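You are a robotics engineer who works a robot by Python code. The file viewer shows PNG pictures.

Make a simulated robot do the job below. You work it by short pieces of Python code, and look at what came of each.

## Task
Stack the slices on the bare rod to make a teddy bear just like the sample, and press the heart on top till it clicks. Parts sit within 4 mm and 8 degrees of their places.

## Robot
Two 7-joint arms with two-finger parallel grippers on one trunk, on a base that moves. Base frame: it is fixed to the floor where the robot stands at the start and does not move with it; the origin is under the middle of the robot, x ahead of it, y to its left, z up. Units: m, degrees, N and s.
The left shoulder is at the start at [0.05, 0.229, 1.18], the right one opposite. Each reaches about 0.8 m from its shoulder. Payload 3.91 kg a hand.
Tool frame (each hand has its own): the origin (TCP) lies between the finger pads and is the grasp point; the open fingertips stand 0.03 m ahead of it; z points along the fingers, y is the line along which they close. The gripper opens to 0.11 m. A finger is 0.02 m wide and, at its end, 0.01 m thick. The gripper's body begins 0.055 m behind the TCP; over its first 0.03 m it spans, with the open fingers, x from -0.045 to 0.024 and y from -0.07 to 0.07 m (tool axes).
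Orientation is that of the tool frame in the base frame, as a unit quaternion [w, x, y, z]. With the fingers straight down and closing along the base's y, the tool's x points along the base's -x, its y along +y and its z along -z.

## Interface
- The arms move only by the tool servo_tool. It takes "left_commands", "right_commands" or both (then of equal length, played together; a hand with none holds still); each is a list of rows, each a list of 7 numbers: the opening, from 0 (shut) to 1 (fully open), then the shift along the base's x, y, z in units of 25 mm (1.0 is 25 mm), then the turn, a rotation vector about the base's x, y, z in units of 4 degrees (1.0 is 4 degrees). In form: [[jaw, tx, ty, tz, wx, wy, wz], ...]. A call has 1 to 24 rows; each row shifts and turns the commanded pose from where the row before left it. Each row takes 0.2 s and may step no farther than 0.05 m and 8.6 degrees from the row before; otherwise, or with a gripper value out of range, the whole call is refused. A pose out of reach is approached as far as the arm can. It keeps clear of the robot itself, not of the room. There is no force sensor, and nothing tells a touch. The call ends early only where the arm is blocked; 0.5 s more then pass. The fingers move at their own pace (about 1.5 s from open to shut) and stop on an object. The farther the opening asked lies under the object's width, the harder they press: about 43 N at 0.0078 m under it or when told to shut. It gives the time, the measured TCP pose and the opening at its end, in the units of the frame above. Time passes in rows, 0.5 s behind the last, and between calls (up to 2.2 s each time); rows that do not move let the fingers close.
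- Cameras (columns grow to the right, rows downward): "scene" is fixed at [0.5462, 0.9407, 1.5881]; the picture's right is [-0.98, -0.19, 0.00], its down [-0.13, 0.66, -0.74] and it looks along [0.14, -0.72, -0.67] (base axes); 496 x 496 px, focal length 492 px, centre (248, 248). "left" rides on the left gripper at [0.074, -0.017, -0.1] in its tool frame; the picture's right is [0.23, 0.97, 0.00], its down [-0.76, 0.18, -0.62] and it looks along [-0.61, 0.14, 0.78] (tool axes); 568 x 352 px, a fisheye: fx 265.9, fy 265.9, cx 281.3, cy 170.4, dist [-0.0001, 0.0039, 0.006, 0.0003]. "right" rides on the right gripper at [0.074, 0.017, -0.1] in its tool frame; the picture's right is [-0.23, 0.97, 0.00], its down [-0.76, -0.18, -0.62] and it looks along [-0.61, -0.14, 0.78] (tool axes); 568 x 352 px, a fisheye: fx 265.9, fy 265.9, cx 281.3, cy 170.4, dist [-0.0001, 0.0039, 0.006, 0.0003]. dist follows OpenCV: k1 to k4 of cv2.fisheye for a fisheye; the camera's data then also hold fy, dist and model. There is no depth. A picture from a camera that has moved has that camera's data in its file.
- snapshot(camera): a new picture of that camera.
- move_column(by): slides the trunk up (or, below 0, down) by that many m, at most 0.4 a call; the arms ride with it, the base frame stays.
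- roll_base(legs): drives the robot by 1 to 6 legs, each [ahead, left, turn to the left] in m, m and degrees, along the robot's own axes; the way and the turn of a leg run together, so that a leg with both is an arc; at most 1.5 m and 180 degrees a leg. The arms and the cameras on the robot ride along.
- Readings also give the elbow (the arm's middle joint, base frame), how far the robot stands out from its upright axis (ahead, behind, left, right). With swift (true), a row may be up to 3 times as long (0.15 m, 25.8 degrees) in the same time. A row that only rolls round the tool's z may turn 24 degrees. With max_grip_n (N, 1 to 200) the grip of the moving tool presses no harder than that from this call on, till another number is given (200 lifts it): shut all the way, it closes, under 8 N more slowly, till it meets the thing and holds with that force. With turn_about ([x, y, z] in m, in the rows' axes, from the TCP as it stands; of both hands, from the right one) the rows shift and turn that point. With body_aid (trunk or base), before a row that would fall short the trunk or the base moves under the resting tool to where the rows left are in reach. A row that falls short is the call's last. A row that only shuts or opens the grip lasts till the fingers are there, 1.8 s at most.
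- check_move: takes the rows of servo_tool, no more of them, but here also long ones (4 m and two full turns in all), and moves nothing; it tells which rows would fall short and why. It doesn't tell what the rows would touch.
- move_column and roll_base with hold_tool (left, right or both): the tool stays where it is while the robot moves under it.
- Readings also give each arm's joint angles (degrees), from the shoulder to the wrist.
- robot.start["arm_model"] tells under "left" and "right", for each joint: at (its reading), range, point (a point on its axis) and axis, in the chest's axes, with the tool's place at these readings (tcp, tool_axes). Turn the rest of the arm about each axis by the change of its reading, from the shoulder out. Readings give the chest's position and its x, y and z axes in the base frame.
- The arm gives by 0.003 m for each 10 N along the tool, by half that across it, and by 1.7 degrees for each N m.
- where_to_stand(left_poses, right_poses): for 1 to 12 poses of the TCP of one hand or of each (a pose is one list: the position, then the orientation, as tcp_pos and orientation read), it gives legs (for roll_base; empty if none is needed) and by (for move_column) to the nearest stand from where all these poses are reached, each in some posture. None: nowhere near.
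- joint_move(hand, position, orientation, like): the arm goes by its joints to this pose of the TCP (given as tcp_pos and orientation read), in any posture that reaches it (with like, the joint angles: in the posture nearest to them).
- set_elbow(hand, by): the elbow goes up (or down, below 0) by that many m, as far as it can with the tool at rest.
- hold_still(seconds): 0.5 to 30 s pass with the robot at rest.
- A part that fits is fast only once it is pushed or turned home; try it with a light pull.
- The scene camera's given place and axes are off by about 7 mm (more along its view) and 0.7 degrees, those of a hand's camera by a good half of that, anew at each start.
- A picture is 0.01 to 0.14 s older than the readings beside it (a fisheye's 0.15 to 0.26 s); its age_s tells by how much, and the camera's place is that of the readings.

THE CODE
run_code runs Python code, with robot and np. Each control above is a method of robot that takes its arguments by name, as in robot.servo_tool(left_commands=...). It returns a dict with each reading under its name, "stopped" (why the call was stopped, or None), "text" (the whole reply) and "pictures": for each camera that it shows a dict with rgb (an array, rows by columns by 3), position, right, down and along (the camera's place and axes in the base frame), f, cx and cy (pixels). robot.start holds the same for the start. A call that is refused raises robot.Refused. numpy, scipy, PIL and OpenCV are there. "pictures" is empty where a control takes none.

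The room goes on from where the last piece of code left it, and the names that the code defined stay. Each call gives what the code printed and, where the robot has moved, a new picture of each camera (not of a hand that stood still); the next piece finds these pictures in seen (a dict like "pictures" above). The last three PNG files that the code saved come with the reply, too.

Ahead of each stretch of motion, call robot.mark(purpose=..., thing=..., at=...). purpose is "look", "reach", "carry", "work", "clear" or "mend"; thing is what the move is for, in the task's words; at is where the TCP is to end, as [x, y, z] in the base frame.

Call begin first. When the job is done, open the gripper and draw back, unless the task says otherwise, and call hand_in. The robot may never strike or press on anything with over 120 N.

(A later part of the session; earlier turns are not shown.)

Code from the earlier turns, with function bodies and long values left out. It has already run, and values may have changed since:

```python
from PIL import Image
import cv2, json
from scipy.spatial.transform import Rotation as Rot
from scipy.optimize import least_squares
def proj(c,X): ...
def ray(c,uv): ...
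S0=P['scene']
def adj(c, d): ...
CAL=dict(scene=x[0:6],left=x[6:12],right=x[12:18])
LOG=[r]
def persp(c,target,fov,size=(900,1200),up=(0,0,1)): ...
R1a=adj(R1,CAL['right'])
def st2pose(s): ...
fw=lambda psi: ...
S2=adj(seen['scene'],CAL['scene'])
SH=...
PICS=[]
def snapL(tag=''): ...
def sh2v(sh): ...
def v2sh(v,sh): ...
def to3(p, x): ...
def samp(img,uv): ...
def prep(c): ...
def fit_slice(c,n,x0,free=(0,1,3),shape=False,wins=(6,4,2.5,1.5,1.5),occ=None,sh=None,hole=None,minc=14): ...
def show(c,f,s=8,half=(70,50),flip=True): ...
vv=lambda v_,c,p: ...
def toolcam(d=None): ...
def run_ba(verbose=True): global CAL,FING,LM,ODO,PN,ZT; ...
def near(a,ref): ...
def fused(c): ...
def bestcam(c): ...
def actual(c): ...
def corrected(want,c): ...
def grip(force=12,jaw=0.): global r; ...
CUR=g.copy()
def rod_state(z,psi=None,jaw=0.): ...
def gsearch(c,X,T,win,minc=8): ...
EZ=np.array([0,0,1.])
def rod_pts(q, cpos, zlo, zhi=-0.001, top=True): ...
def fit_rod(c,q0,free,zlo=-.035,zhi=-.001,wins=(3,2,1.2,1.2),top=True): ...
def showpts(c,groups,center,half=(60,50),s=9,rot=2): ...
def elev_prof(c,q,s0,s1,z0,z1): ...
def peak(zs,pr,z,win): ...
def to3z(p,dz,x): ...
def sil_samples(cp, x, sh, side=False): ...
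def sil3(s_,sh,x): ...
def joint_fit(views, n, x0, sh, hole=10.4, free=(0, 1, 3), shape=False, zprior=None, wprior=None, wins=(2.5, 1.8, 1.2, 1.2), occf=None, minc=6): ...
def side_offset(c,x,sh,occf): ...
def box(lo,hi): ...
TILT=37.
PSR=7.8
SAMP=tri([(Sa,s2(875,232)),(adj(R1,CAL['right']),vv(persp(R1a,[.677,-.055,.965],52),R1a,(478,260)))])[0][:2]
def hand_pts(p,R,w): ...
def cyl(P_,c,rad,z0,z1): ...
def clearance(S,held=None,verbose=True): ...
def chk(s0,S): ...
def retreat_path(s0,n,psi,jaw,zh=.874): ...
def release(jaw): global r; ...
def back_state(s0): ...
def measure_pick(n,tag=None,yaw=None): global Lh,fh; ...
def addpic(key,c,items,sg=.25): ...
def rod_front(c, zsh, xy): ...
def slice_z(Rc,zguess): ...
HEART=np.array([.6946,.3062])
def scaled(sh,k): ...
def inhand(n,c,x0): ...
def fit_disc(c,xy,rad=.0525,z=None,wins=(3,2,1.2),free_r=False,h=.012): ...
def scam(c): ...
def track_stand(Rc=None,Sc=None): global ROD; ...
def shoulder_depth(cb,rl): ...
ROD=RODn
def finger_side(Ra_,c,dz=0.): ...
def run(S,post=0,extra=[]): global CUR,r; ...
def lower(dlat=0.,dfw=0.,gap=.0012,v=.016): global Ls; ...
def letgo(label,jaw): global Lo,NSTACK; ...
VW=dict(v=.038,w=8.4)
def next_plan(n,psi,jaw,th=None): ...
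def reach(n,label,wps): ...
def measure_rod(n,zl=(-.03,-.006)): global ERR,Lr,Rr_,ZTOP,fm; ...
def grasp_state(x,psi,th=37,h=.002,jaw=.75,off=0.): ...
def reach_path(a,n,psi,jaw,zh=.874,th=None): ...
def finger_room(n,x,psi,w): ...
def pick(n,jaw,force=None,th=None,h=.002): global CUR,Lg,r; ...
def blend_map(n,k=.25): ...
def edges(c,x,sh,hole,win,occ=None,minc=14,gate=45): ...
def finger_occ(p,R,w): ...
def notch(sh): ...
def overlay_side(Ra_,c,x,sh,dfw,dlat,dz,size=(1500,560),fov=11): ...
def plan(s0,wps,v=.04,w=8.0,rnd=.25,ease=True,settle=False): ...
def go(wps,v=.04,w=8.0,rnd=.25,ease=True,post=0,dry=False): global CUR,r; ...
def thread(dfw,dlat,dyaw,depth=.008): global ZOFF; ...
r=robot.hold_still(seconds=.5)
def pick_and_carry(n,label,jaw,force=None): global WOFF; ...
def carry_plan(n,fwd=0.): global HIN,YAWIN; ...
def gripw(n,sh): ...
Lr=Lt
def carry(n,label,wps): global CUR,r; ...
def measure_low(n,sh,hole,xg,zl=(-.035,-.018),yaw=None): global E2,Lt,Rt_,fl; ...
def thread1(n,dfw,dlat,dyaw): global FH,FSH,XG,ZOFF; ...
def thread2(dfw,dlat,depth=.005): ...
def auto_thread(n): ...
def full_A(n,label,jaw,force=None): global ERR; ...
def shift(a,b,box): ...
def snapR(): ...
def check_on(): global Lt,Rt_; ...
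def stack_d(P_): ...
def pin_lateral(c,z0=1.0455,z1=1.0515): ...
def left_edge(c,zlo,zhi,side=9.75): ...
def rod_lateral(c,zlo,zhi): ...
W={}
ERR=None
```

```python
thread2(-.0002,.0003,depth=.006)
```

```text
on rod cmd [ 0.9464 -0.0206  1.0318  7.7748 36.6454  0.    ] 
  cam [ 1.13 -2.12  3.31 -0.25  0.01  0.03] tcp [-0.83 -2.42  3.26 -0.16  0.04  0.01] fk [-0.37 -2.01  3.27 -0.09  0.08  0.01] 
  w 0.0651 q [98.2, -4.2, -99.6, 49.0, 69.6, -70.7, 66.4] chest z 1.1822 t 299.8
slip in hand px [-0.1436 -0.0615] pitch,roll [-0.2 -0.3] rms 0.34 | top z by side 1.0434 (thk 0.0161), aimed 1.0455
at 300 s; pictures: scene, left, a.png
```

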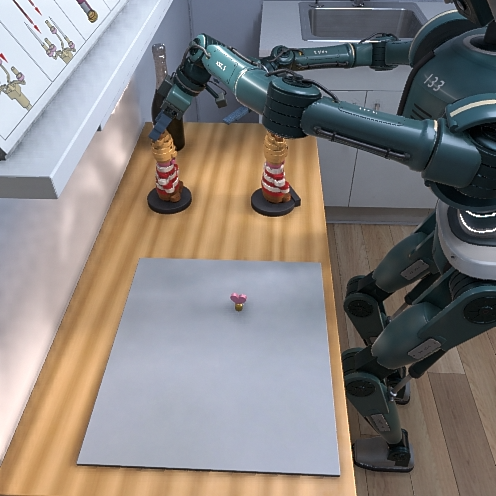

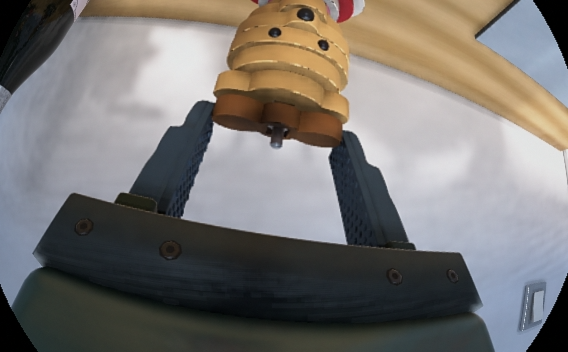

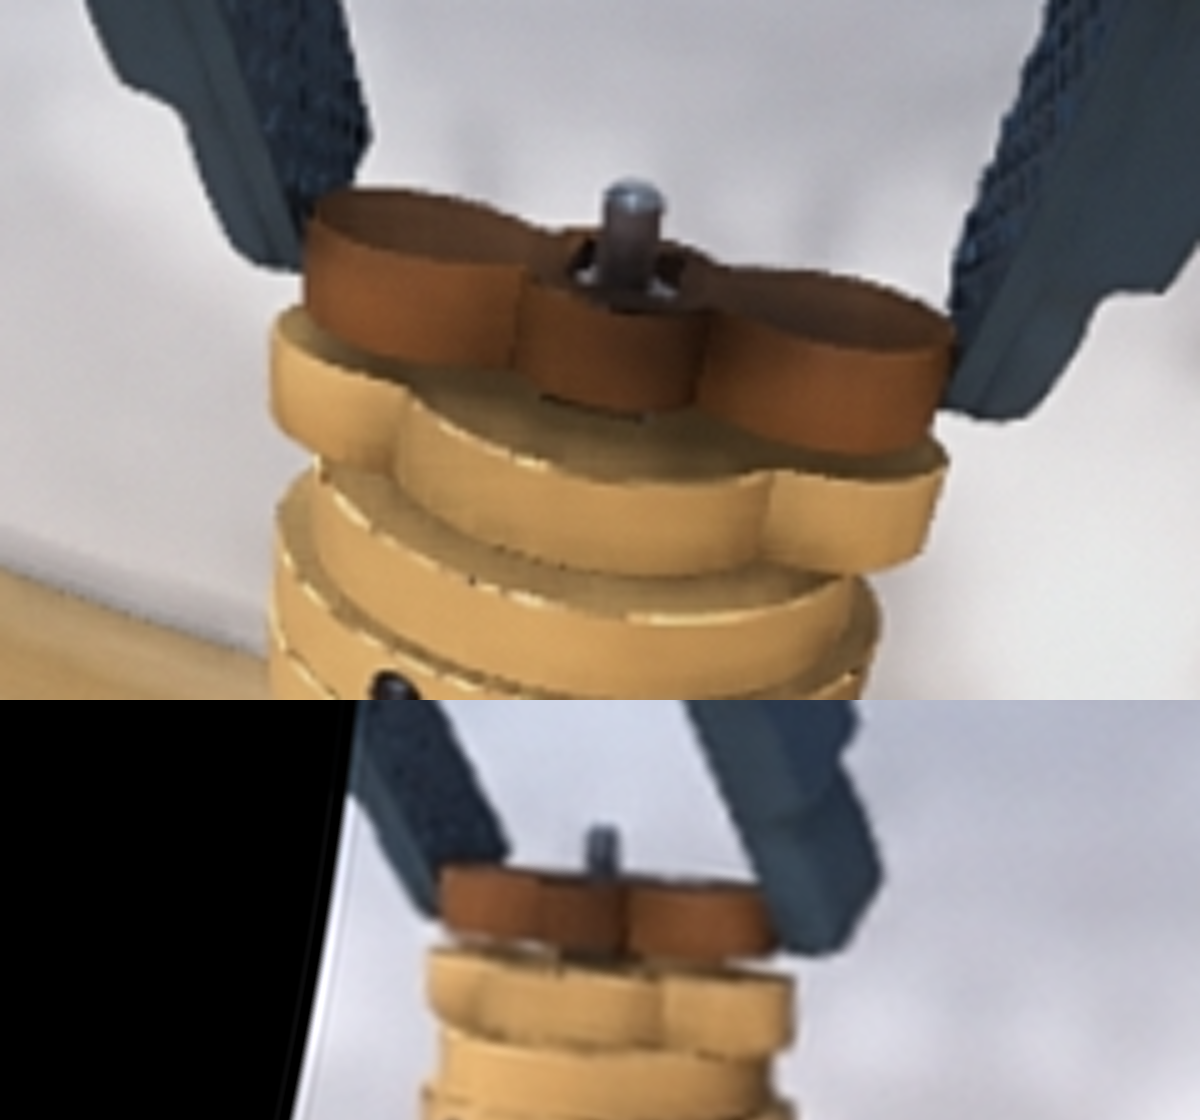

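```python
t=CUR.copy(); t[2]-=.0025; go([t],v=.004); Ls=snapL('seat'); letgo('last slice',.77)
Rc=snapR(); B_=persp(adj(Rc,CAL['right']),[*ROD,.965],42,(600,1100))['rgb']; A_=persp(R1a,[*SAMP[:2],.98],42,(600,1100))['rgb']; Image.fromarray(np.hstack([A_,B_])).save('a.png')
```

```text
seat cmd [ 0.9464 -0.0206  1.0293  7.7748 36.6454  0.    ] 
  cam [ 0.58 -2.04  2.88 -0.27  0.22  0.04] tcp [-0.97 -1.52  4.18 -0.16  0.15  0.  ] fk [-1.17 -2.86  3.34 -0.32  0.09  0.02] 
  w 0.0651 q [98.0, -4.1, -99.7, 49.4, 69.4, -70.5, 66.6] chest z 1.1823 t 300.4
released cmd [ 0.9464 -0.0206  1.0293  7.7748 36.6454  0.77  ] 
  cam [ 0.48 -2.13  2.78 -0.28  0.22  0.05] tcp [-0.97 -1.62  4.18 -0.16  0.15  0.  ] fk [-0.92 -2.69  3.52 -0.25  0.18  0.01] 
  w 0.0851 q [98.0, -4.1, -99.7, 49.4, 69.3, -70.5, 66.7] chest z 1.1823 t 301.1
settled by mm [ 0.0741  0.0924 -0.0829] px [ 0.1559 -0.0552] yaw 187.2
at 301 s; pictures: scene, left, b.png, a.png
```

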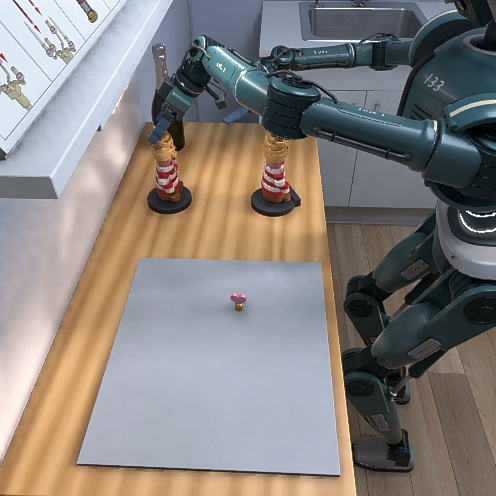

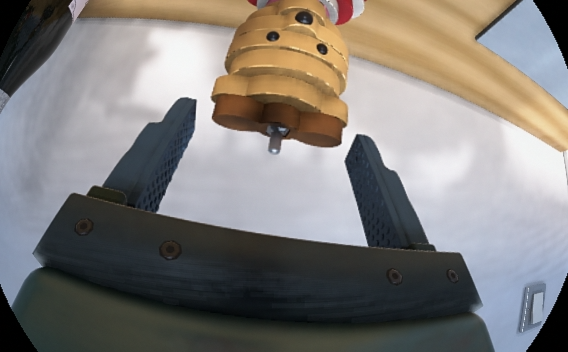

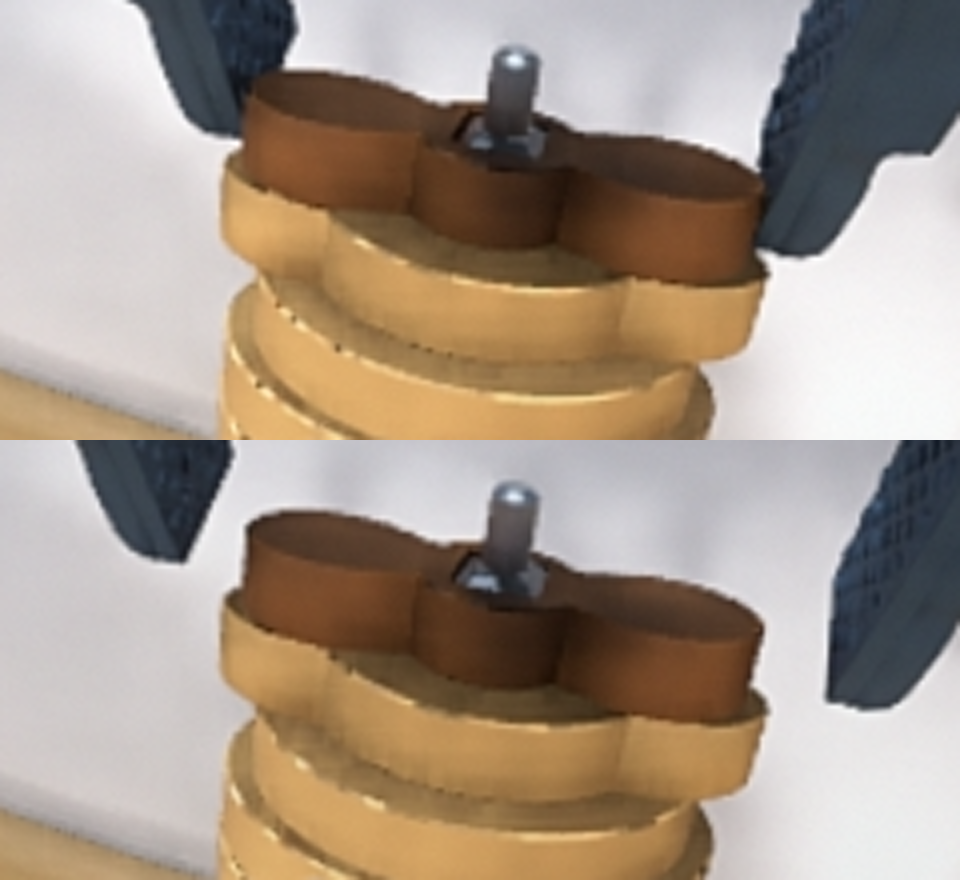

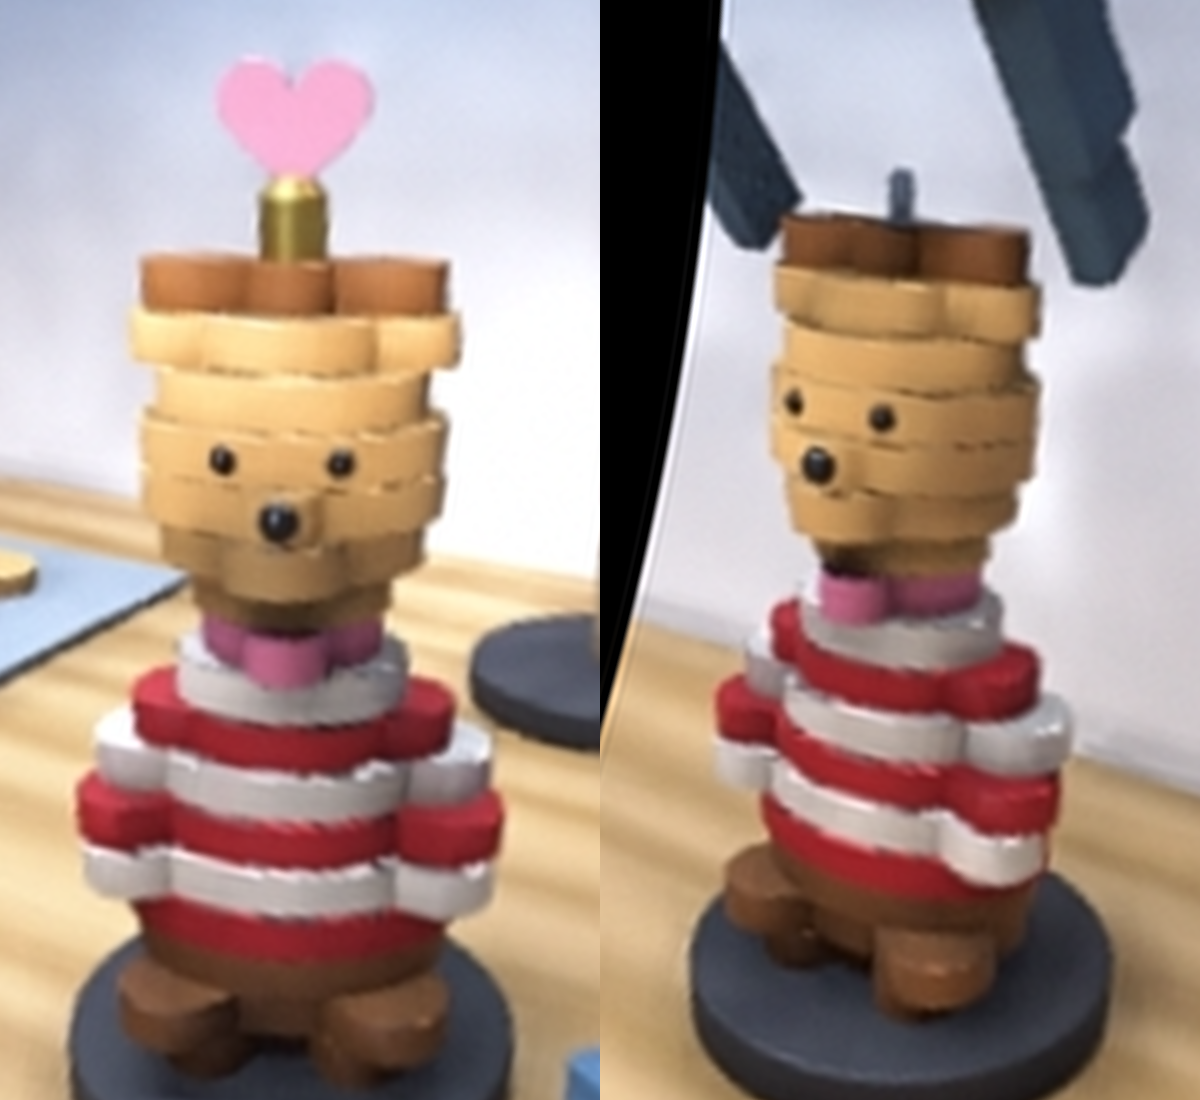

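```python
HS=np.array([7.,8.5,7.5,31.,12.,7.])  # collar r, lobe r, lobe cx, lobe z, tip z, thickness (mm)
def heart2d(hs,t):
    rc,rl,cx,zc,zt,th=hs; d=np.hypot(cx,zc-zt); a0=np.arctan2(zc-zt,cx)-np.arcsin(rl/d); L=np.sqrt(d*d-rl*rl); t=np.asarray(t,float)
    ang=(a0-np.pi/2)+(t-1)*(np.radians(135)-(a0-np.pi/2))
    P=np.where((t<=1)[:,None],np.c_[t*L*np.cos(a0),zt+t*L*np.sin(a0)],np.c_[cx+rl*np.cos(ang),zc+rl*np.sin(ang)])
    aa=np.where(t<=1,a0-np.pi/2,ang); return P,np.c_[np.cos(aa),np.sin(aa)]
def hR(x): return Rot.from_euler('ZYX',x[3:6],degrees=True).as_matrix()
def heart_pts(x,hs,cp,sel=None):
    R=hR(x); cl=(cp-x[:3])@R*1e3; sf=np.sign(cl[0]); t=np.r_[np.linspace(.4,1,12),np.linspace(1.03,2,24)]; P,N=heart2d(hs,t); Xs=[];Ts=[];vis=[];kind=[]
    for sy in(1,-1):
        for fc in(sf,-sf):
            Q=np.c_[np.full(len(t),fc*hs[5]/2),sy*P[:,0],P[:,1]]; n3=np.c_[np.zeros(len(t)),sy*N[:,0],N[:,1]]; dv=cl-Q; dv/=np.linalg.norm(dv,axis=1)[:,None]; c_=(n3*dv).sum(1)
            Xs.append(Q); Ts.append(np.cross(n3,[1,0,0])); vis.append(((c_<-.02)|(c_>.3)) if fc==sf else (c_>.08)&(t<1.85)); kind+=[0]*len(t)
    a=np.arctan2(cl[1],cl[0]); da=np.arccos(hs[0]/np.hypot(*cl[:2])); zz=np.linspace(1,11,14)
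    for s_ in(1,-1):
        Xs.append(np.c_[np.full(14,hs[0]*np.cos(a+s_*da)),np.full(14,hs[0]*np.sin(a+s_*da)),zz]); Ts.append(np.tile([0,0,1.],(14,1))); vis.append(np.ones(14,bool)); kind+=[1]*14
    b=a+np.linspace(-1.1,1.1,16); Xs.append(np.c_[hs[0]*np.cos(b),hs[0]*np.sin(b),0*b]); Ts.append(np.c_[-np.sin(b),np.cos(b),0*b]); vis.append(np.ones(16,bool)); kind+=[2]*16
    return x[:3]+np.vstack(Xs)/1e3@R.T,np.vstack(Ts)@R.T,np.concatenate(vis),np.array(kind)
def heart_fit(cams,x0,hs,free=(0,1,3),shape=False,wins=(4,3,2,1.5,1.2),occs=None,percam=False,minc=5):
    x=np.array(x0,float); hs=np.array(hs,float); free=list(free); scl=np.array([.001]*3+[1]*3); sh=np.zeros((len(cams),2))
    for win in wins:
        D=[]
        for i,c in enumerate(cams):
            c2=adj(c,np.r_[sh[i]*1e-3,0,0,0,0]); X,T,vis,kind=heart_pts(x,hs,c['position']); ok,e,nn=gsearch(c2,X,T,win,minc); ok&=vis
            ok&=samp(prep(c),e).sum(-1)>25
            if occs and occs[i]: ok&=~occs[i](c['position'],X)
            D.append((ok,e,nn))
        def un(a):
            xx=x.copy(); xx[free]+=a[:len(free)]*scl[free]; k=len(free); h=hs
            if shape: h=a[k:k+6]; k+=6
            return xx,h,(a[k:].reshape(-1,2) if percam else sh)
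        def rs(a):
            xx,h,s_=un(a); rr=[((proj(adj(c,np.r_[s_[i]*1e-3,0,0,0,0]),heart_pts(xx,h,c['position'])[0])-e)*nn).sum(1)[ok] for i,(c,(ok,e,nn)) in enumerate(zip(cams,D))]
            return np.concatenate(rr+([s_.ravel()*.05] if percam else []))
        s_=least_squares(rs,np.r_[np.zeros(len(free)),hs if shape else [],sh.ravel() if percam else []],loss='cauchy',f_scale=.4); x,hs,sh=un(s_.x)
    return dict(x=x,hs=hs,sh=sh,rms=np.median(np.abs(s_.fun))*1.48,D=D,n=len(s_.fun))
def heart_show(c,f,i=0,span=.03,size=(420,480),zc=.02):
    c2=adj(c,np.r_[f['sh'][i]*1e-3,0,0,0,0]); T=f['x'][:3]+[0,0,zc]; v_=persp(c2,T,np.degrees(2*np.arctan(span/np.linalg.norm(T-c['position']))),size); im=v_['rgb'].copy()
    X,_,vis,_=heart_pts(f['x'],f['hs'],c['position'])
    for u in proj(v_,X[vis]): cv2.circle(im,(int(u[0]),int(u[1])),1,(0,255,0),-1)
    return im
byt={p_['tag']:p_ for p_ in PICS}; hc=[bestcam(byt[t_]) for t_ in('grip brFeet','hover redEll','hover nose','grip nose','hover tanB','grip tanB')]
oc=[finger_occ(*fused(byt[t_]),byt[t_]['read']['left_gripper_width']) for t_ in('grip brFeet','hover redEll','hover nose','grip nose','hover tanB','grip tanB')]
hf=heart_fit(hc,[*HEART,.8478,95,0,0],HS,free=(0,1,3),shape=True,percam=True,occs=oc,wins=(5,4,3,2,1.5,1.2)); print(hf['x'],hf['hs'],hf['sh'],hf['rms'],hf['n'])
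ims=[heart_show(c_,hf,i) for i,c_ in enumerate(hc)]; Image.fromarray(np.vstack([np.hstack(ims[:3]),np.hstack(ims[3:])])).save('a.png')
```

```text
[ 0.6947  0.3054  0.8478 89.0603  0.      0.    ] [ 7.4656  8.0876  7.8042 31.8728 12.9506  6.7707] [[-2.322   9.8633]
 [ 7.0033  0.2966]
 [ 7.7914  0.2457]
 [ 4.2921  2.9566]
 [-4.5889 -4.3543]
 [ 8.2962  0.3495]] 0.22218646261710093 678
at 301 s; pictures: a.png
```

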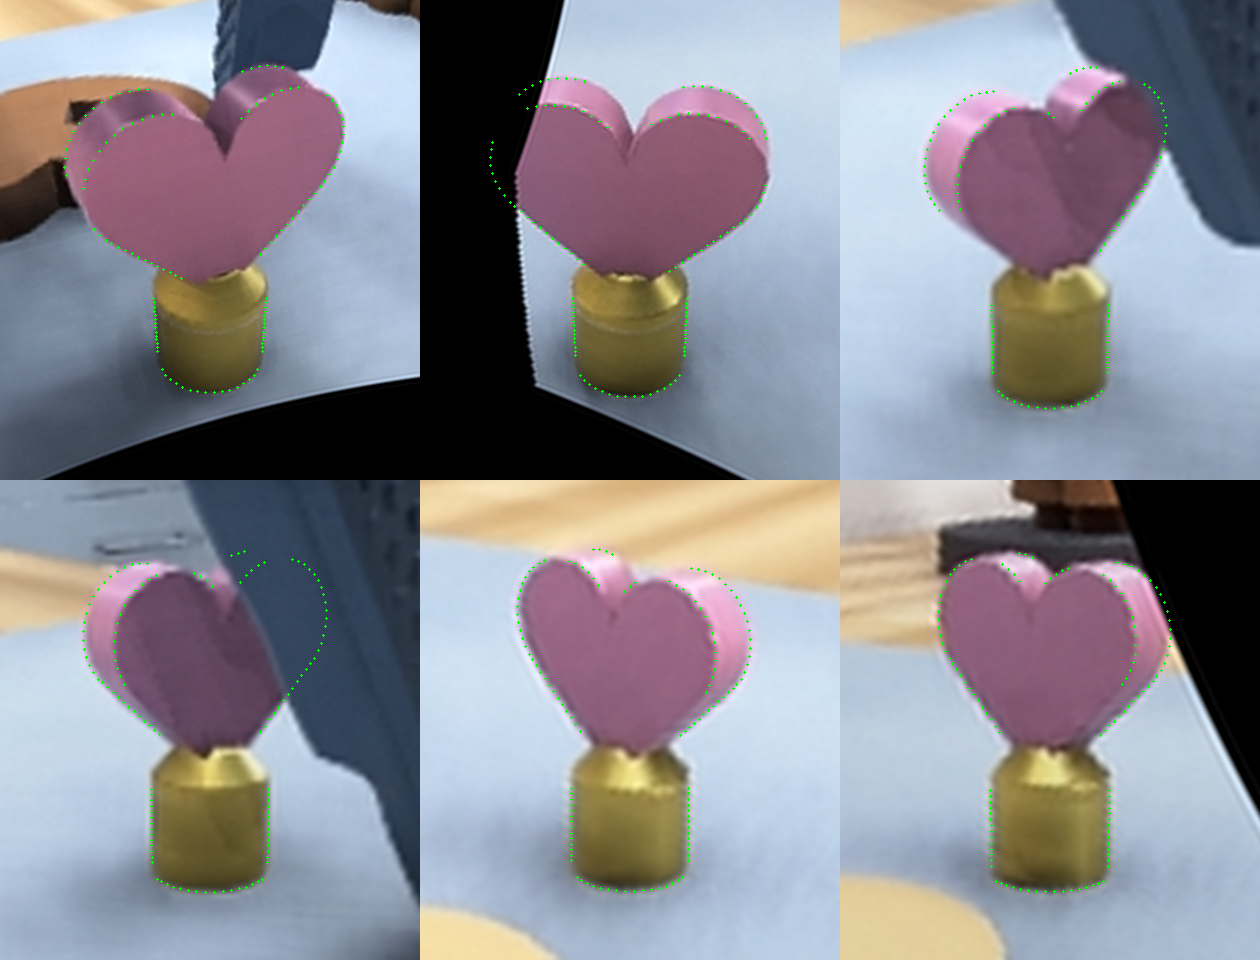

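```python
HS=hf['hs'].copy(); HX=hf['x'].copy(); HX[:2]=(HX[:2]+HEART)/2
Sc=robot.snapshot(camera='scene')['pictures']['scene']; Sa_=scam(Sc)
hs_=heart_fit([R1a,Sa_],[*SAMP[:2],1.044,212,0,0],HS,free=(0,1,2,3),percam=True,wins=(4,3,2,1.5,1.2)); print('sample heart',hs_['x'],hs_['sh'],hs_['rms'])
Image.fromarray(np.hstack([heart_show(R1a,hs_,0),heart_show(Sa_,hs_,1)])).save('a.png')
HEART_ON_TRAY=False
def heart_grasp(x,psi,h=.020,jaw=.44): return np.r_[x[:3]+[0,0,h]-.003*fw(psi),psi,TILT,jaw]
WH={}
for psi in(89.,-91.):
    a=back_state(CUR); g=heart_grasp(HX,psi); g[:3]+=[.001,.002,-.003]; hv=g.copy(); hv[2]+=.012; c_=hv.copy(); c_[2]=.925
    b=a.copy(); b[:3]+=[-.03,.11,-.03]; b[3]+=(psi-a[3])*.2; b[5]=.6
    WH[psi]=[a,b,c_,hv]; S=plan(CUR,WH[psi]+[g],**VW); print(psi); clearance(S); chk(CUR,S)
```

```text
sample heart [  0.4313   0.0442   1.1623 268.1363   0.       0.    ] [[972.4267 217.8641]
 [ 25.5197 252.1669]] 0.346293212236062
89.0
15 rows; clearance {'sample': (0.067, 6), 'rod': (0.022, 2), 'shelf': (0.06, 1), 'rhand': (0.094, 0), 'stack': (0.006, 0)} 
  q end [  88.   42. -113.  106.   66. -101.  156.] q range [  88.   -2. -113.   54.   66. -106.   69.] [104.  44. -99. 109.  71. -73. 156.]
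check: every row is in reach
-91.0
16 rows; clearance {'sample': (0.071, 1), 'rod': (0.029, 2), 'shelf': (0.06, 1), 'rhand': (0.094, 0), 'stack': (0.007, 0)} 
  q end [ 76.  72. -98.  92. 125. -61. -87.] q range [ 76.  -2. -99.  54.  70. -75. -87.] [103.  75. -95. 105. 125. -49.  70.]
check: every row is in reach
at 301 s; pictures: scene, a.png
```

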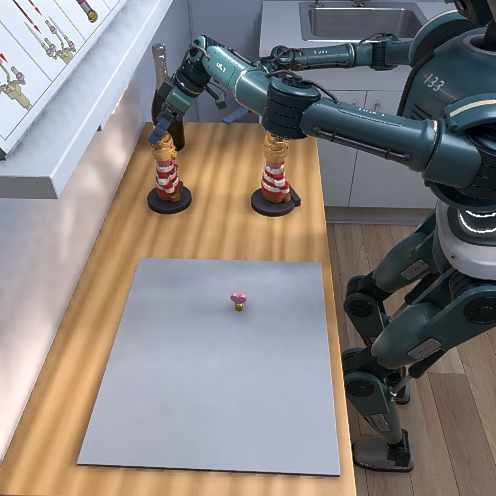

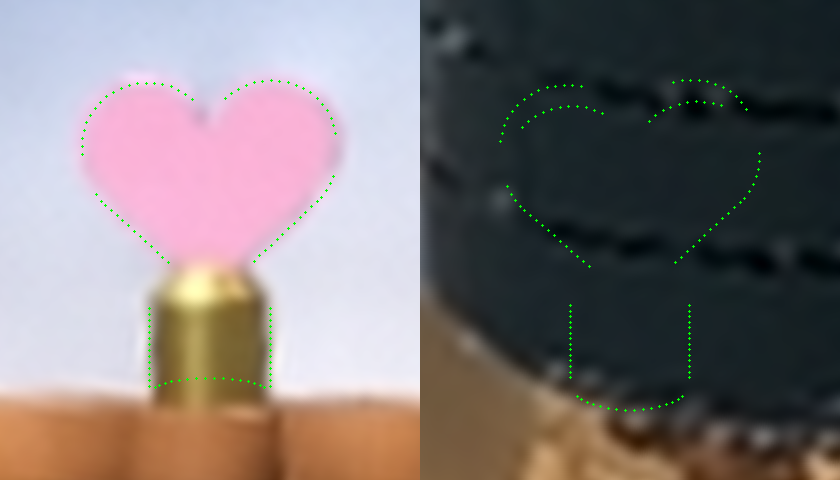

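```python
ims=[]
for nm,c_ in (('S2',scam(S2)),('S0',scam(S0)),('nose',bestcam(byt['hover nose'])),('R1',R1a)):
    best=None
    for yw in(200,212,224):
        try: f=heart_fit([c_],[*SAMP[:2],1.044,yw,0,0],HS,free=(3,),percam=True,wins=(3,2,1.5,1.2,1.))
        except Exception as e: continue
        if best is None or f['rms']<best['rms']: best=f
    print(nm,best['x'],best['sh'],round(best['rms'],2),best['n']); ims.append(heart_show(c_,best,0,span=.045,size=(350,420),zc=.01))
    if nm[0]=='S':
        c2=adj(c_,np.r_[best['sh'][0]*1e-3,0,0,0,0]); g=joint_fit([(c2,'top')],'brEars',[*SAMP[:2],1.044,212,0,0],SH['brEars'],10.5,free=(0,1,3),wins=(2.5,2,1.5,1.2),occf=lambda cp,X:np.linalg.norm(X[:,:2]-SAMP[:2],axis=1)<.013); print(' ears',g['x'],g['rms'])
Image.fromarray(np.hstack(ims)).save('a.png')
```

```text
S2 [  0.6835  -0.0605   1.044  211.6879   0.       0.    ] [[-0.155   0.2771]] 0.19 139
 ears [  0.6835  -0.0611   1.044  211.2161   0.       0.    ] 0.3738819252682938
S0 [  0.6835  -0.0605   1.044  211.7046   0.       0.    ] [[-0.1679  0.3185]] 0.2 139
 ears [  0.6835  -0.0609   1.044  211.1999   0.       0.    ] 0.3495097260954904
nose [  0.6835  -0.0605   1.044  211.426    0.       0.    ] [[ 0.8516 -2.3739]] 0.14 136
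R1 [  0.6835  -0.0605   1.044  202.4316   0.       0.    ] [[-4.1692 -5.4786]] 0.22 108
at 301 s; pictures: a.png
```

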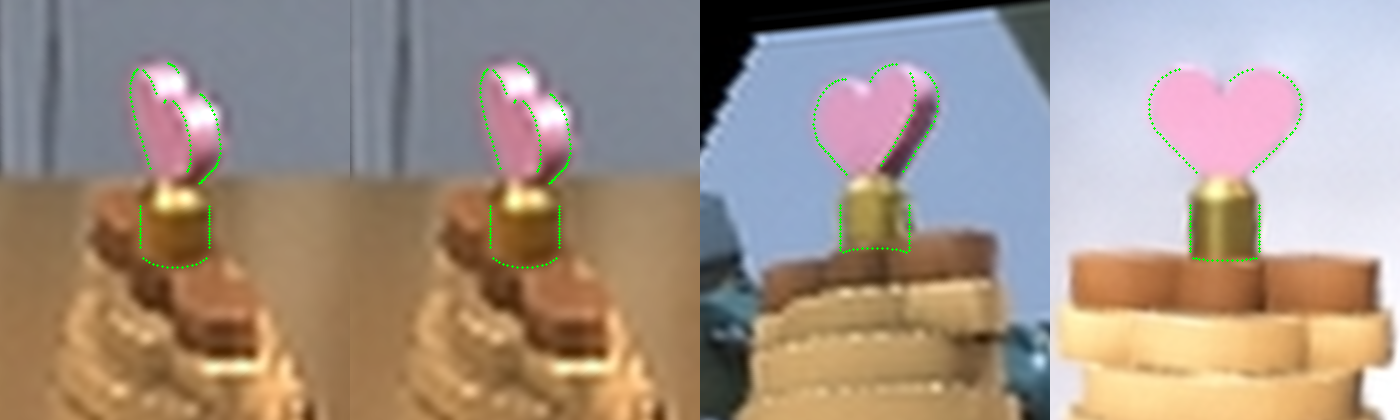

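```python
g=WH[89.][-1].copy(); g[2]-=.012
robot.mark(purpose='reach',thing='heart',at=[float(v) for v in st2pose(g)[0]])
wps=WH[89.]; u=wps[-1].copy(); u[2]+=.012
S=np.vstack([plan(CUR,wps[:-1]+[u],**VW),plan(u,[wps[-1]],v=.006,ease=False,settle=True)]); clearance(S); run(S)
def heart_here(tag,x0,free=(0,1,3),wins=(6,4,3,2,1.5,1.2)):
    c=snapL(tag); cb=bestcam(c); p,R=fused(c); occ=finger_occ(p,R,r['left_gripper_width'])
    f=heart_fit([cb],x0,HS,free=free,occs=[occ],wins=wins); a_=actual(c); X=f['x'][:3]+hR(f['x'])@[0,0,HS[3]/1e3]; psi=a_[3]
    print('heart',f['x'],'rms %.2f'%f['rms'],f['n'],'| lobes from apex fwd,left,up mm',np.round(np.array([(X-a_[:3])@fw(psi),(X-a_[:3])@fw(psi+90),X[2]-a_[2]])*1e3,2),'yaw vs hand %.1f'%near(f['x'][3]-180-psi,0))
    return c,cb,f
Lh,cb,fh_=heart_here('hover heart',[*HX[:3],269,0,0])
Image.fromarray(heart_show(cb,fh_,0,span=.032,size=(1100,800))).save('a.png')
```

```text
18 rows; clearance {'sample': (0.067, 6), 'rod': (0.021, 2), 'shelf': (0.06, 1), 'rhand': (0.094, 0), 'stack': (0.006, 0)} 
  q end [  89.   43. -113.  107.   67. -102.  156.] q range [  89.   -2. -113.   54.   67. -106.   68.] [104.  44. -99. 109.  71. -72. 156.]
hover heart cmd [ 0.6956  0.3048  0.8768 89.     37.      0.44  ] 
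  cam [ 1.11 -1.8   4.63 -0.11 -0.13 -0.1 ] tcp [-0.28 -2.25  2.98 -0.05 -0.15 -0.08] fk [-1.12 -2.18  3.9  -0.12 -0.18 -0.02] 
  w 0.0492 q [91.0, 42.4, -114.1, 107.3, 68.4, -101.2, 156.5] chest z 1.1821 t 305.3
heart [  0.6954   0.3074   0.8478 269.1848   0.       0.    ] rms 0.28 124 | lobes from apex fwd,left,up mm [ 4.7   0.32 -1.12] yaw vs hand 0.3
at 305 s; pictures: scene, left, a.png
```

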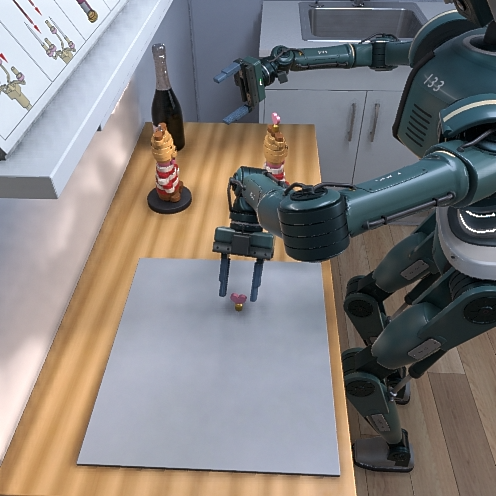

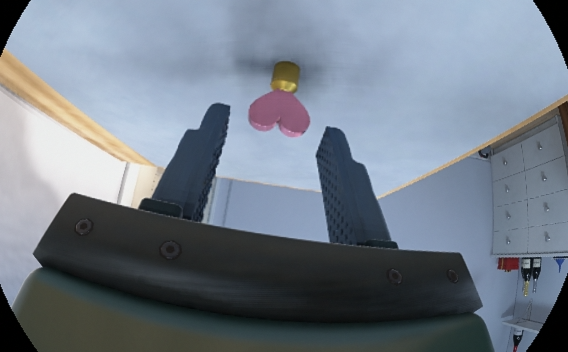

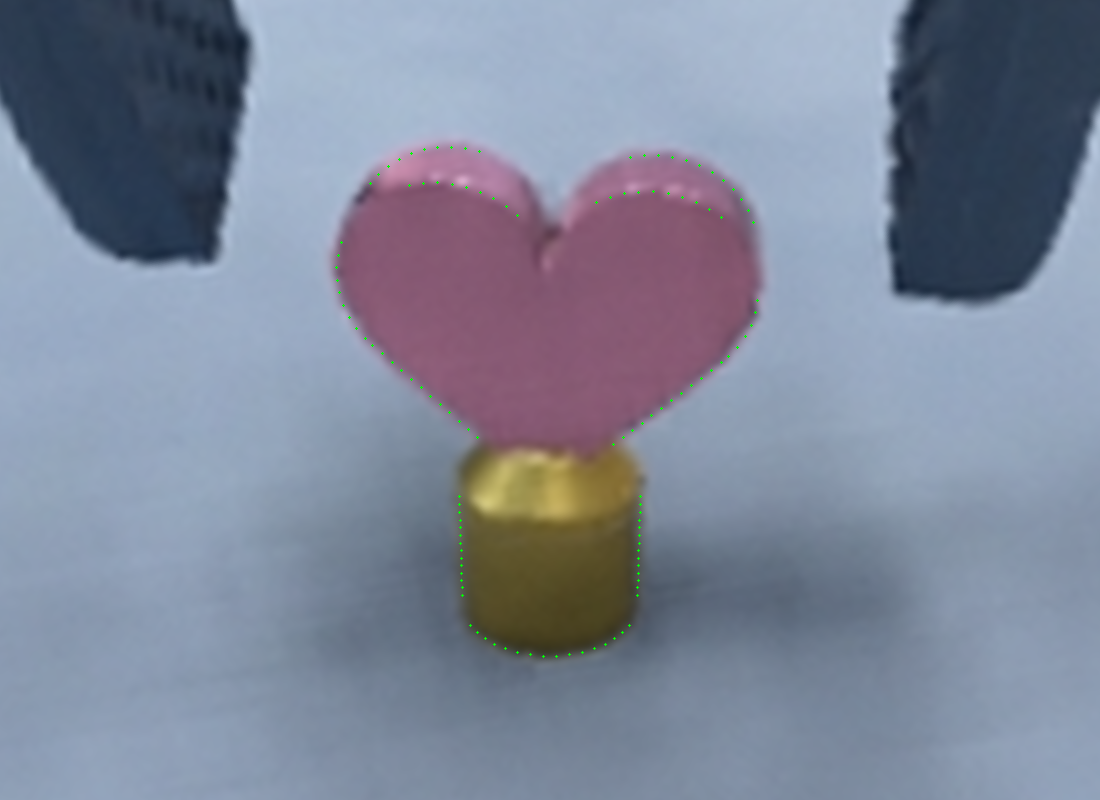

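```python
t=CUR.copy(); t[2]-=.0135; t[:3]+=.0005*fw(89)
go([t],v=.006,ease=False,post=1)
Lh,cb,fh_=heart_here('beside heart',fh_['x'],wins=(4,3,2,1.5,1.2)); a_=actual(Lh); lat=(fh_['x'][:3]-a_[:3])@fw(a_[3]+90)*1e3
if abs(lat-.3)<.75:
    r=robot.servo_tool(left_commands=[[0,0,0,0,0,0,0]],max_grip_n=16); LOG.append(r); CUR[5]=0
    Lg,cb,fg=heart_here('grip heart',fh_['x'],free=(0,1,3,5),wins=(4,3,2,1.5,1.2)); Image.fromarray(heart_show(cb,fg,0,span=.032,size=(1100,800))).save('a.png')
else: print('not closed',lat)
```

```text
beside heart cmd [ 0.6956  0.3053  0.8633 89.     37.      0.44  ] 
  cam [ 1.03 -2.16  2.74 -0.08 -0.19  0.01] tcp [-1.67 -2.44  2.58  0.08 -0.13  0.05] fk [-1.06 -3.22  3.71 -0.07 -0.25 -0.06] 
  w 0.0492 q [89.3, 41.8, -114.5, 106.2, 67.2, -100.0, 157.0] chest z 1.1821 t 306.5
heart [  0.6952   0.3069   0.8478 268.826    0.       0.    ] rms 0.31 115 | lobes from apex fwd,left,up mm [ 4.19  0.17 13.33] yaw vs hand -0.1
grip heart cmd [ 0.6956  0.3053  0.8633 89.     37.      0.    ] 
  cam [ 1.04 -2.17  2.73 -0.09 -0.19  0.01] tcp [-1.67 -2.44  2.58  0.08 -0.13  0.05] fk [-1.19 -2.56  3.71  0.03 -0.25 -0.06] 
  w 0.0309 q [89.3, 41.9, -114.5, 106.2, 67.2, -100.0, 157.0] chest z 1.1821 t 309.0
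heart [  0.6951   0.3072   0.8478 268.187    0.       0.2108] rms 0.36 114 | lobes from apex fwd,left,up mm [ 4.25  0.3  13.34] yaw vs hand -0.8
at 309 s; pictures: scene, left, a.png
```

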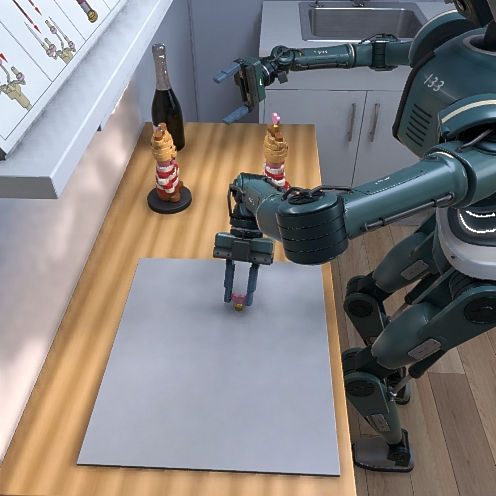

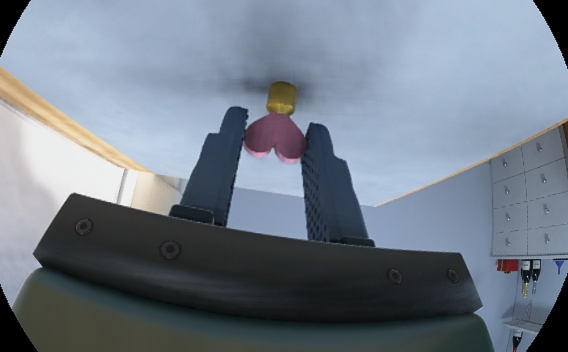

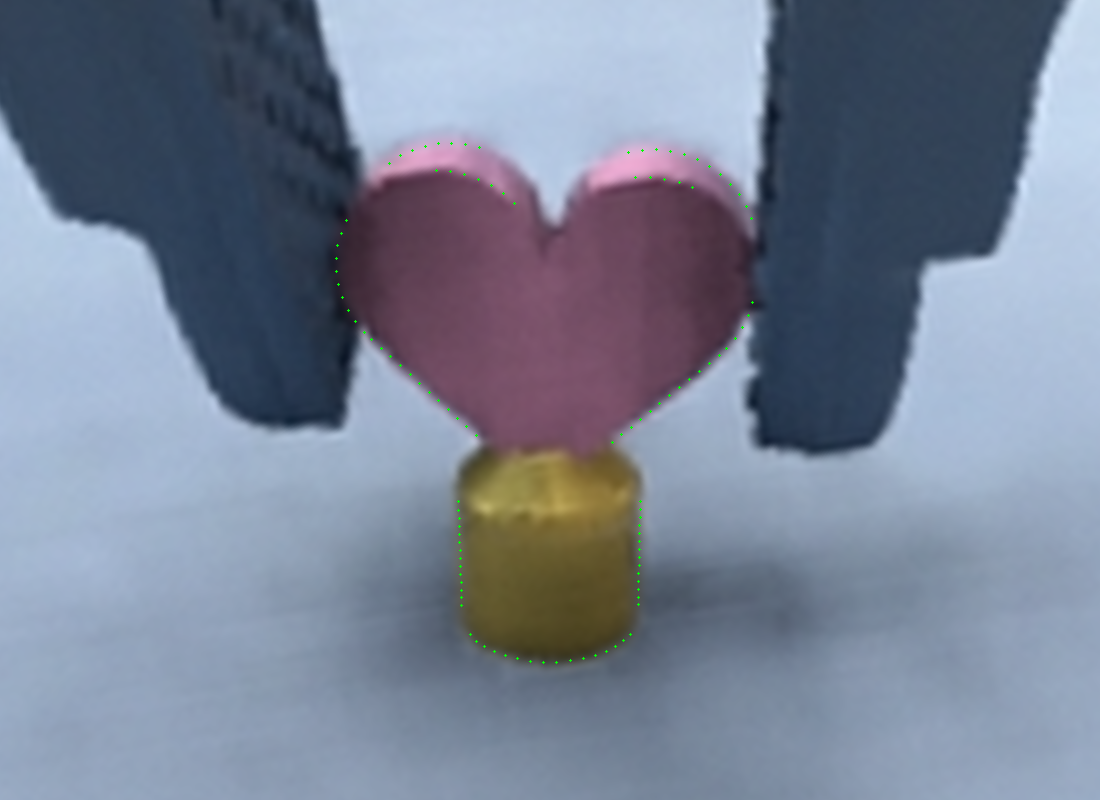

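```python
p,R=fused(Lg); HXG=R.T@(fg['x'][:3]-p); HRG=R.T@hR(fg['x'])
e=np.array([.9433,-.0208,1.075,8.2,36.9,0.]); u=e.copy(); u[2]+=.010
a=CUR.copy(); a[2]+=.06; d=(e-a)[:3]*[1,1,0]; d/=np.linalg.norm(d); m=e.copy(); m[:3]+=-.05*d+[0,0,.018]; m[3]=e[3]+(a[3]-e[3])*.07
S=np.vstack([plan(CUR,[a,m,u],**VW),plan(u,[e],v=.005,ease=False,settle=True)]); cl=clearance(S,held=.031); t=chk(CUR,S)
col=S[:,:3]+[0,0,-.0185]; dcol=min((stack_d(col)-.008).min(),(cyl(col,SAMP,.05,.84,1.09)-.008).min()+1e-9); print('collar',np.round(stack_d(col),3))
if 'every row is in reach' in t and min(v_[0] for k_,v_ in cl.items())>.008 and dcol>.004:
    robot.mark(purpose='carry',thing='heart onto the pin of the rod',at=[float(v) for v in st2pose(np.r_[e[:2],1.060,e[3:]])[0]])
    run(S); Lr=snapL('heart over pin'); Rr_=snapR(); cb=bestcam(Lr); Ra_=adj(Rr_,CAL['right'])
    Image.fromarray(np.hstack([persp(cb,[*ROD,1.068],30,(700,900))['rgb'],persp(Ra_,[*ROD,1.068],13,(700,900))['rgb']])).save('a.png')
```

```text
18 rows; clearance {'sample': (0.055, 9), 'rod': (0.025, 16), 'shelf': (0.035, 14), 'rhand': (0.105, 17), 'stack': (0.032, 16), 'held-stack': (0.029, 17), 'held-rod': (0.02, 17), 'held-heart': (1.0, 0)} 
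  q end [102.  -4. -98.  49.  72. -74.  65.] q range [  91.   -4. -114.   48.   68. -105.   64.] [106.  43. -97. 109.  72. -74. 156.]
check: every row is in reach
collar [0.36  0.354 0.326 0.293 0.261 0.23  0.2   0.172 0.148 0.115 0.083 0.053 0.032 0.026 0.023 0.018 0.013 0.013]
heart over pin cmd [ 0.9433 -0.0208  1.075   8.2    36.9     0.    ] 
  cam [ 1.45 -1.78  3.67  0.03 -0.    0.17] tcp [ 1.17 -2.57  3.89  0.11  0.06  0.25] fk [ 0.38 -2.91  3.41  0.02 -0.04  0.19] 
  w 0.0309 q [101.8, -4.9, -97.2, 47.5, 71.4, -74.4, 64.1] chest z 1.183 t 312.8
at 313 s; pictures: scene, left, a.png
```

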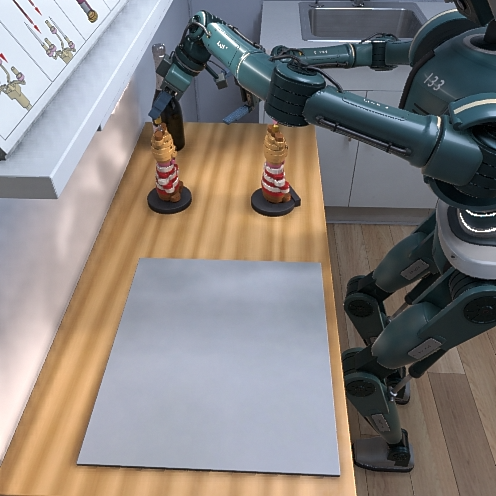

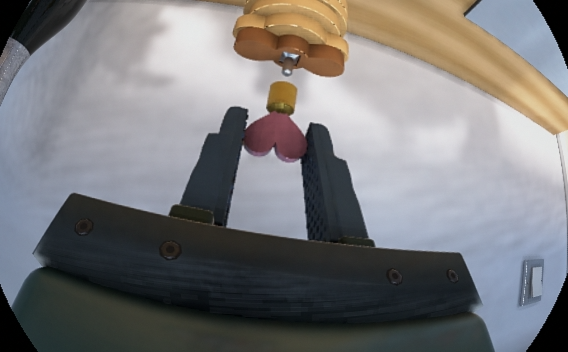

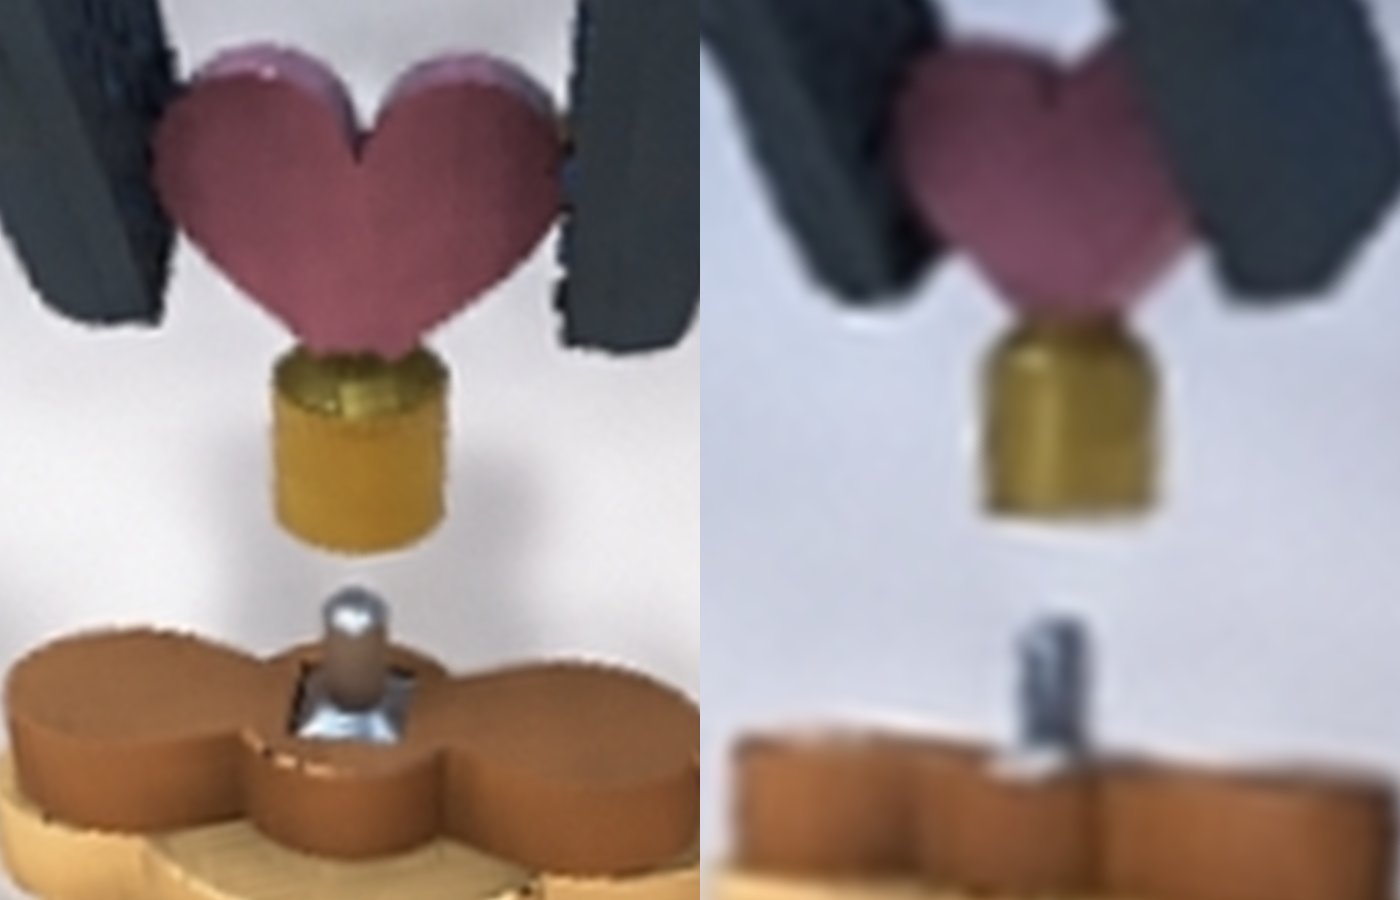

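```python
def cyl_off(c,z0,z1,dia,wins=(3.5,2,1.2),o0=0.):
    v=(np.r_[ROD,0]-c['position'])*[1,1,0]; v/=np.linalg.norm(v); lv=np.cross(EZ,v); q=np.array([o0,dia,0.]); zz=np.arange(z0,z1,.0004); zm=zz.mean()
    pts=lambda q:np.vstack([np.r_[ROD,0]+((q[0]+s_*q[1]/2)/1e3+q[2]*(zz-zm))[:,None]*lv+zz[:,None]*EZ for s_ in(1,-1)])
    for win in wins:
        X=pts(q); ok,e,nn=gsearch(c,X,np.tile(EZ,(len(X),1)),win)
        q=least_squares(lambda a:np.r_[((proj(c,pts(a))-e)*nn).sum(1)[ok],a[2]*(2 if z1-z0>.007 else 100)],q,loss='cauchy',f_scale=.4).x
    return q,lv,e[ok]
def edge_z(c,off,z0,z1,half=.002,toward=0.):
    v=(np.r_[ROD,0]-c['position'])*[1,1,0]; v/=np.linalg.norm(v); lv=np.cross(EZ,v); zs=np.arange(z0,z1,.0001); ss=np.linspace(-half,half,9)
    pr=samp(prep(c),proj(c,np.r_[ROD,0]-toward*v+(off/1e3+ss)[None,:,None]*lv+zs[:,None,None]*EZ)).mean(1); g=np.linalg.norm(np.gradient(pr,axis=0),axis=1); k=g.argmax(); a,b=max(k-12,0),min(k+13,len(g)); w=np.clip(g[a:b]-.5*g[k],0,None); return (w*zs[a:b]).sum()/w.sum()
def heart_over(zb,pin=True):
    global Lr,Rr_,PINL,PINR,HO
    Lr=snapL('heart'); Rr_=snapR(); cb=bestcam(Lr); Ra_=adj(Rr_,CAL['right']); f_,l_=fw(PSR),fw(PSR+90)
    zb=edge_z(Ra_,0,zb-.003,zb+.004,.004,.0075)
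    if pin: PINR=cyl_off(Ra_,1.0455,1.0515,5.5)[0]; PINL=cyl_off(cb,1.0465,1.0515,5.5,o0=(pin_lateral(cb,1.0465,1.0515)[0]))[0]
    cr,lr,er=cyl_off(Ra_,zb+.001,zb+.0105,15); cl_,ll,el=cyl_off(cb,zb+.0015,zb+.0105,15)
    dr=cr[0]-PINR[0]; dl=cl_[0]-PINL[0]; sol=np.linalg.solve([[lr@f_,lr@l_],[ll@f_,ll@l_]],[dr,dl]); tl=np.degrees(np.linalg.solve([[lr@f_,lr@l_],[ll@f_,ll@l_]],[cr[2],cl_[2]]))
    print('collar bottom z %.4f'%zb,'| pin',PINL,PINR,'collar',cl_,cr,'\nOFFSET fwd,left mm',sol,'lean fwd,left deg',tl); HO=dict(fw=sol[0]/1e3,lat=sol[1]/1e3,zb=zb)
    ims=[]
    for c_,e_,fov in((cb,el,24),(Ra_,er,10.5)):
        v_=persp(c_,[*ROD,1.061],fov,(700,900)); im=v_['rgb'].copy()
        for u in proj(v_,c_['position']+ray(c_,e_)): cv2.circle(im,(int(u[0]),int(u[1])),1,(255,0,0),-1)
        ims.append(im)
    Image.fromarray(np.hstack(ims)).save('a.png')
heart_over(1.0615); Ra_=adj(Rr_,CAL['right']); print('pin tip',edge_z(Ra_,0,1.050,1.057,.001),'ears top',edge_z(Ra_,6,1.040,1.047,.0015))
cb=bestcam(Lr); p,R=fused(Lr); x0=np.r_[p+R@HXG,Rot.from_matrix(R@HRG).as_euler('ZYX',degrees=True)]
f=heart_fit([cb],x0,HS,free=(0,1,2,3,4,5),occs=[finger_occ(p,R,.0309)],wins=(3,2,1.5,1.2)); print(x0,f['x'],f['rms'])
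```

```text
heart cmd [ 0.9433 -0.0208  1.075   8.2    36.9     0.    ] 
  cam [ 1.45 -1.78  3.67  0.03 -0.    0.17] tcp [ 1.17 -2.57  3.89  0.11  0.06  0.25] fk [ 0.38 -2.91  3.41  0.02 -0.04  0.19] 
  w 0.0309 q [101.8, -4.9, -97.2, 47.5, 71.4, -74.4, 64.1] chest z 1.183 t 312.8
collar bottom z 1.0625 | pin [-0.4724  5.8604 -0.0003] [-0.3627  5.6153  0.0001] collar [-0.8119 14.5085 -0.0071] [-1.6587 14.5779 -0.0073] 
OFFSET fwd,left mm [ 2.0766 -0.0792] lean fwd,left deg [ 0.1767 -0.3887]
pin tip 1.0540849279326403 ears top 1.0437401548296013
[   0.9485   -0.0223    1.0601 -172.5585    0.0914    0.0095] [   0.9481   -0.0223    1.0602 -172.8202    0.2537   -0.1509] 0.23932338371859185
at 313 s; pictures: a.png
```

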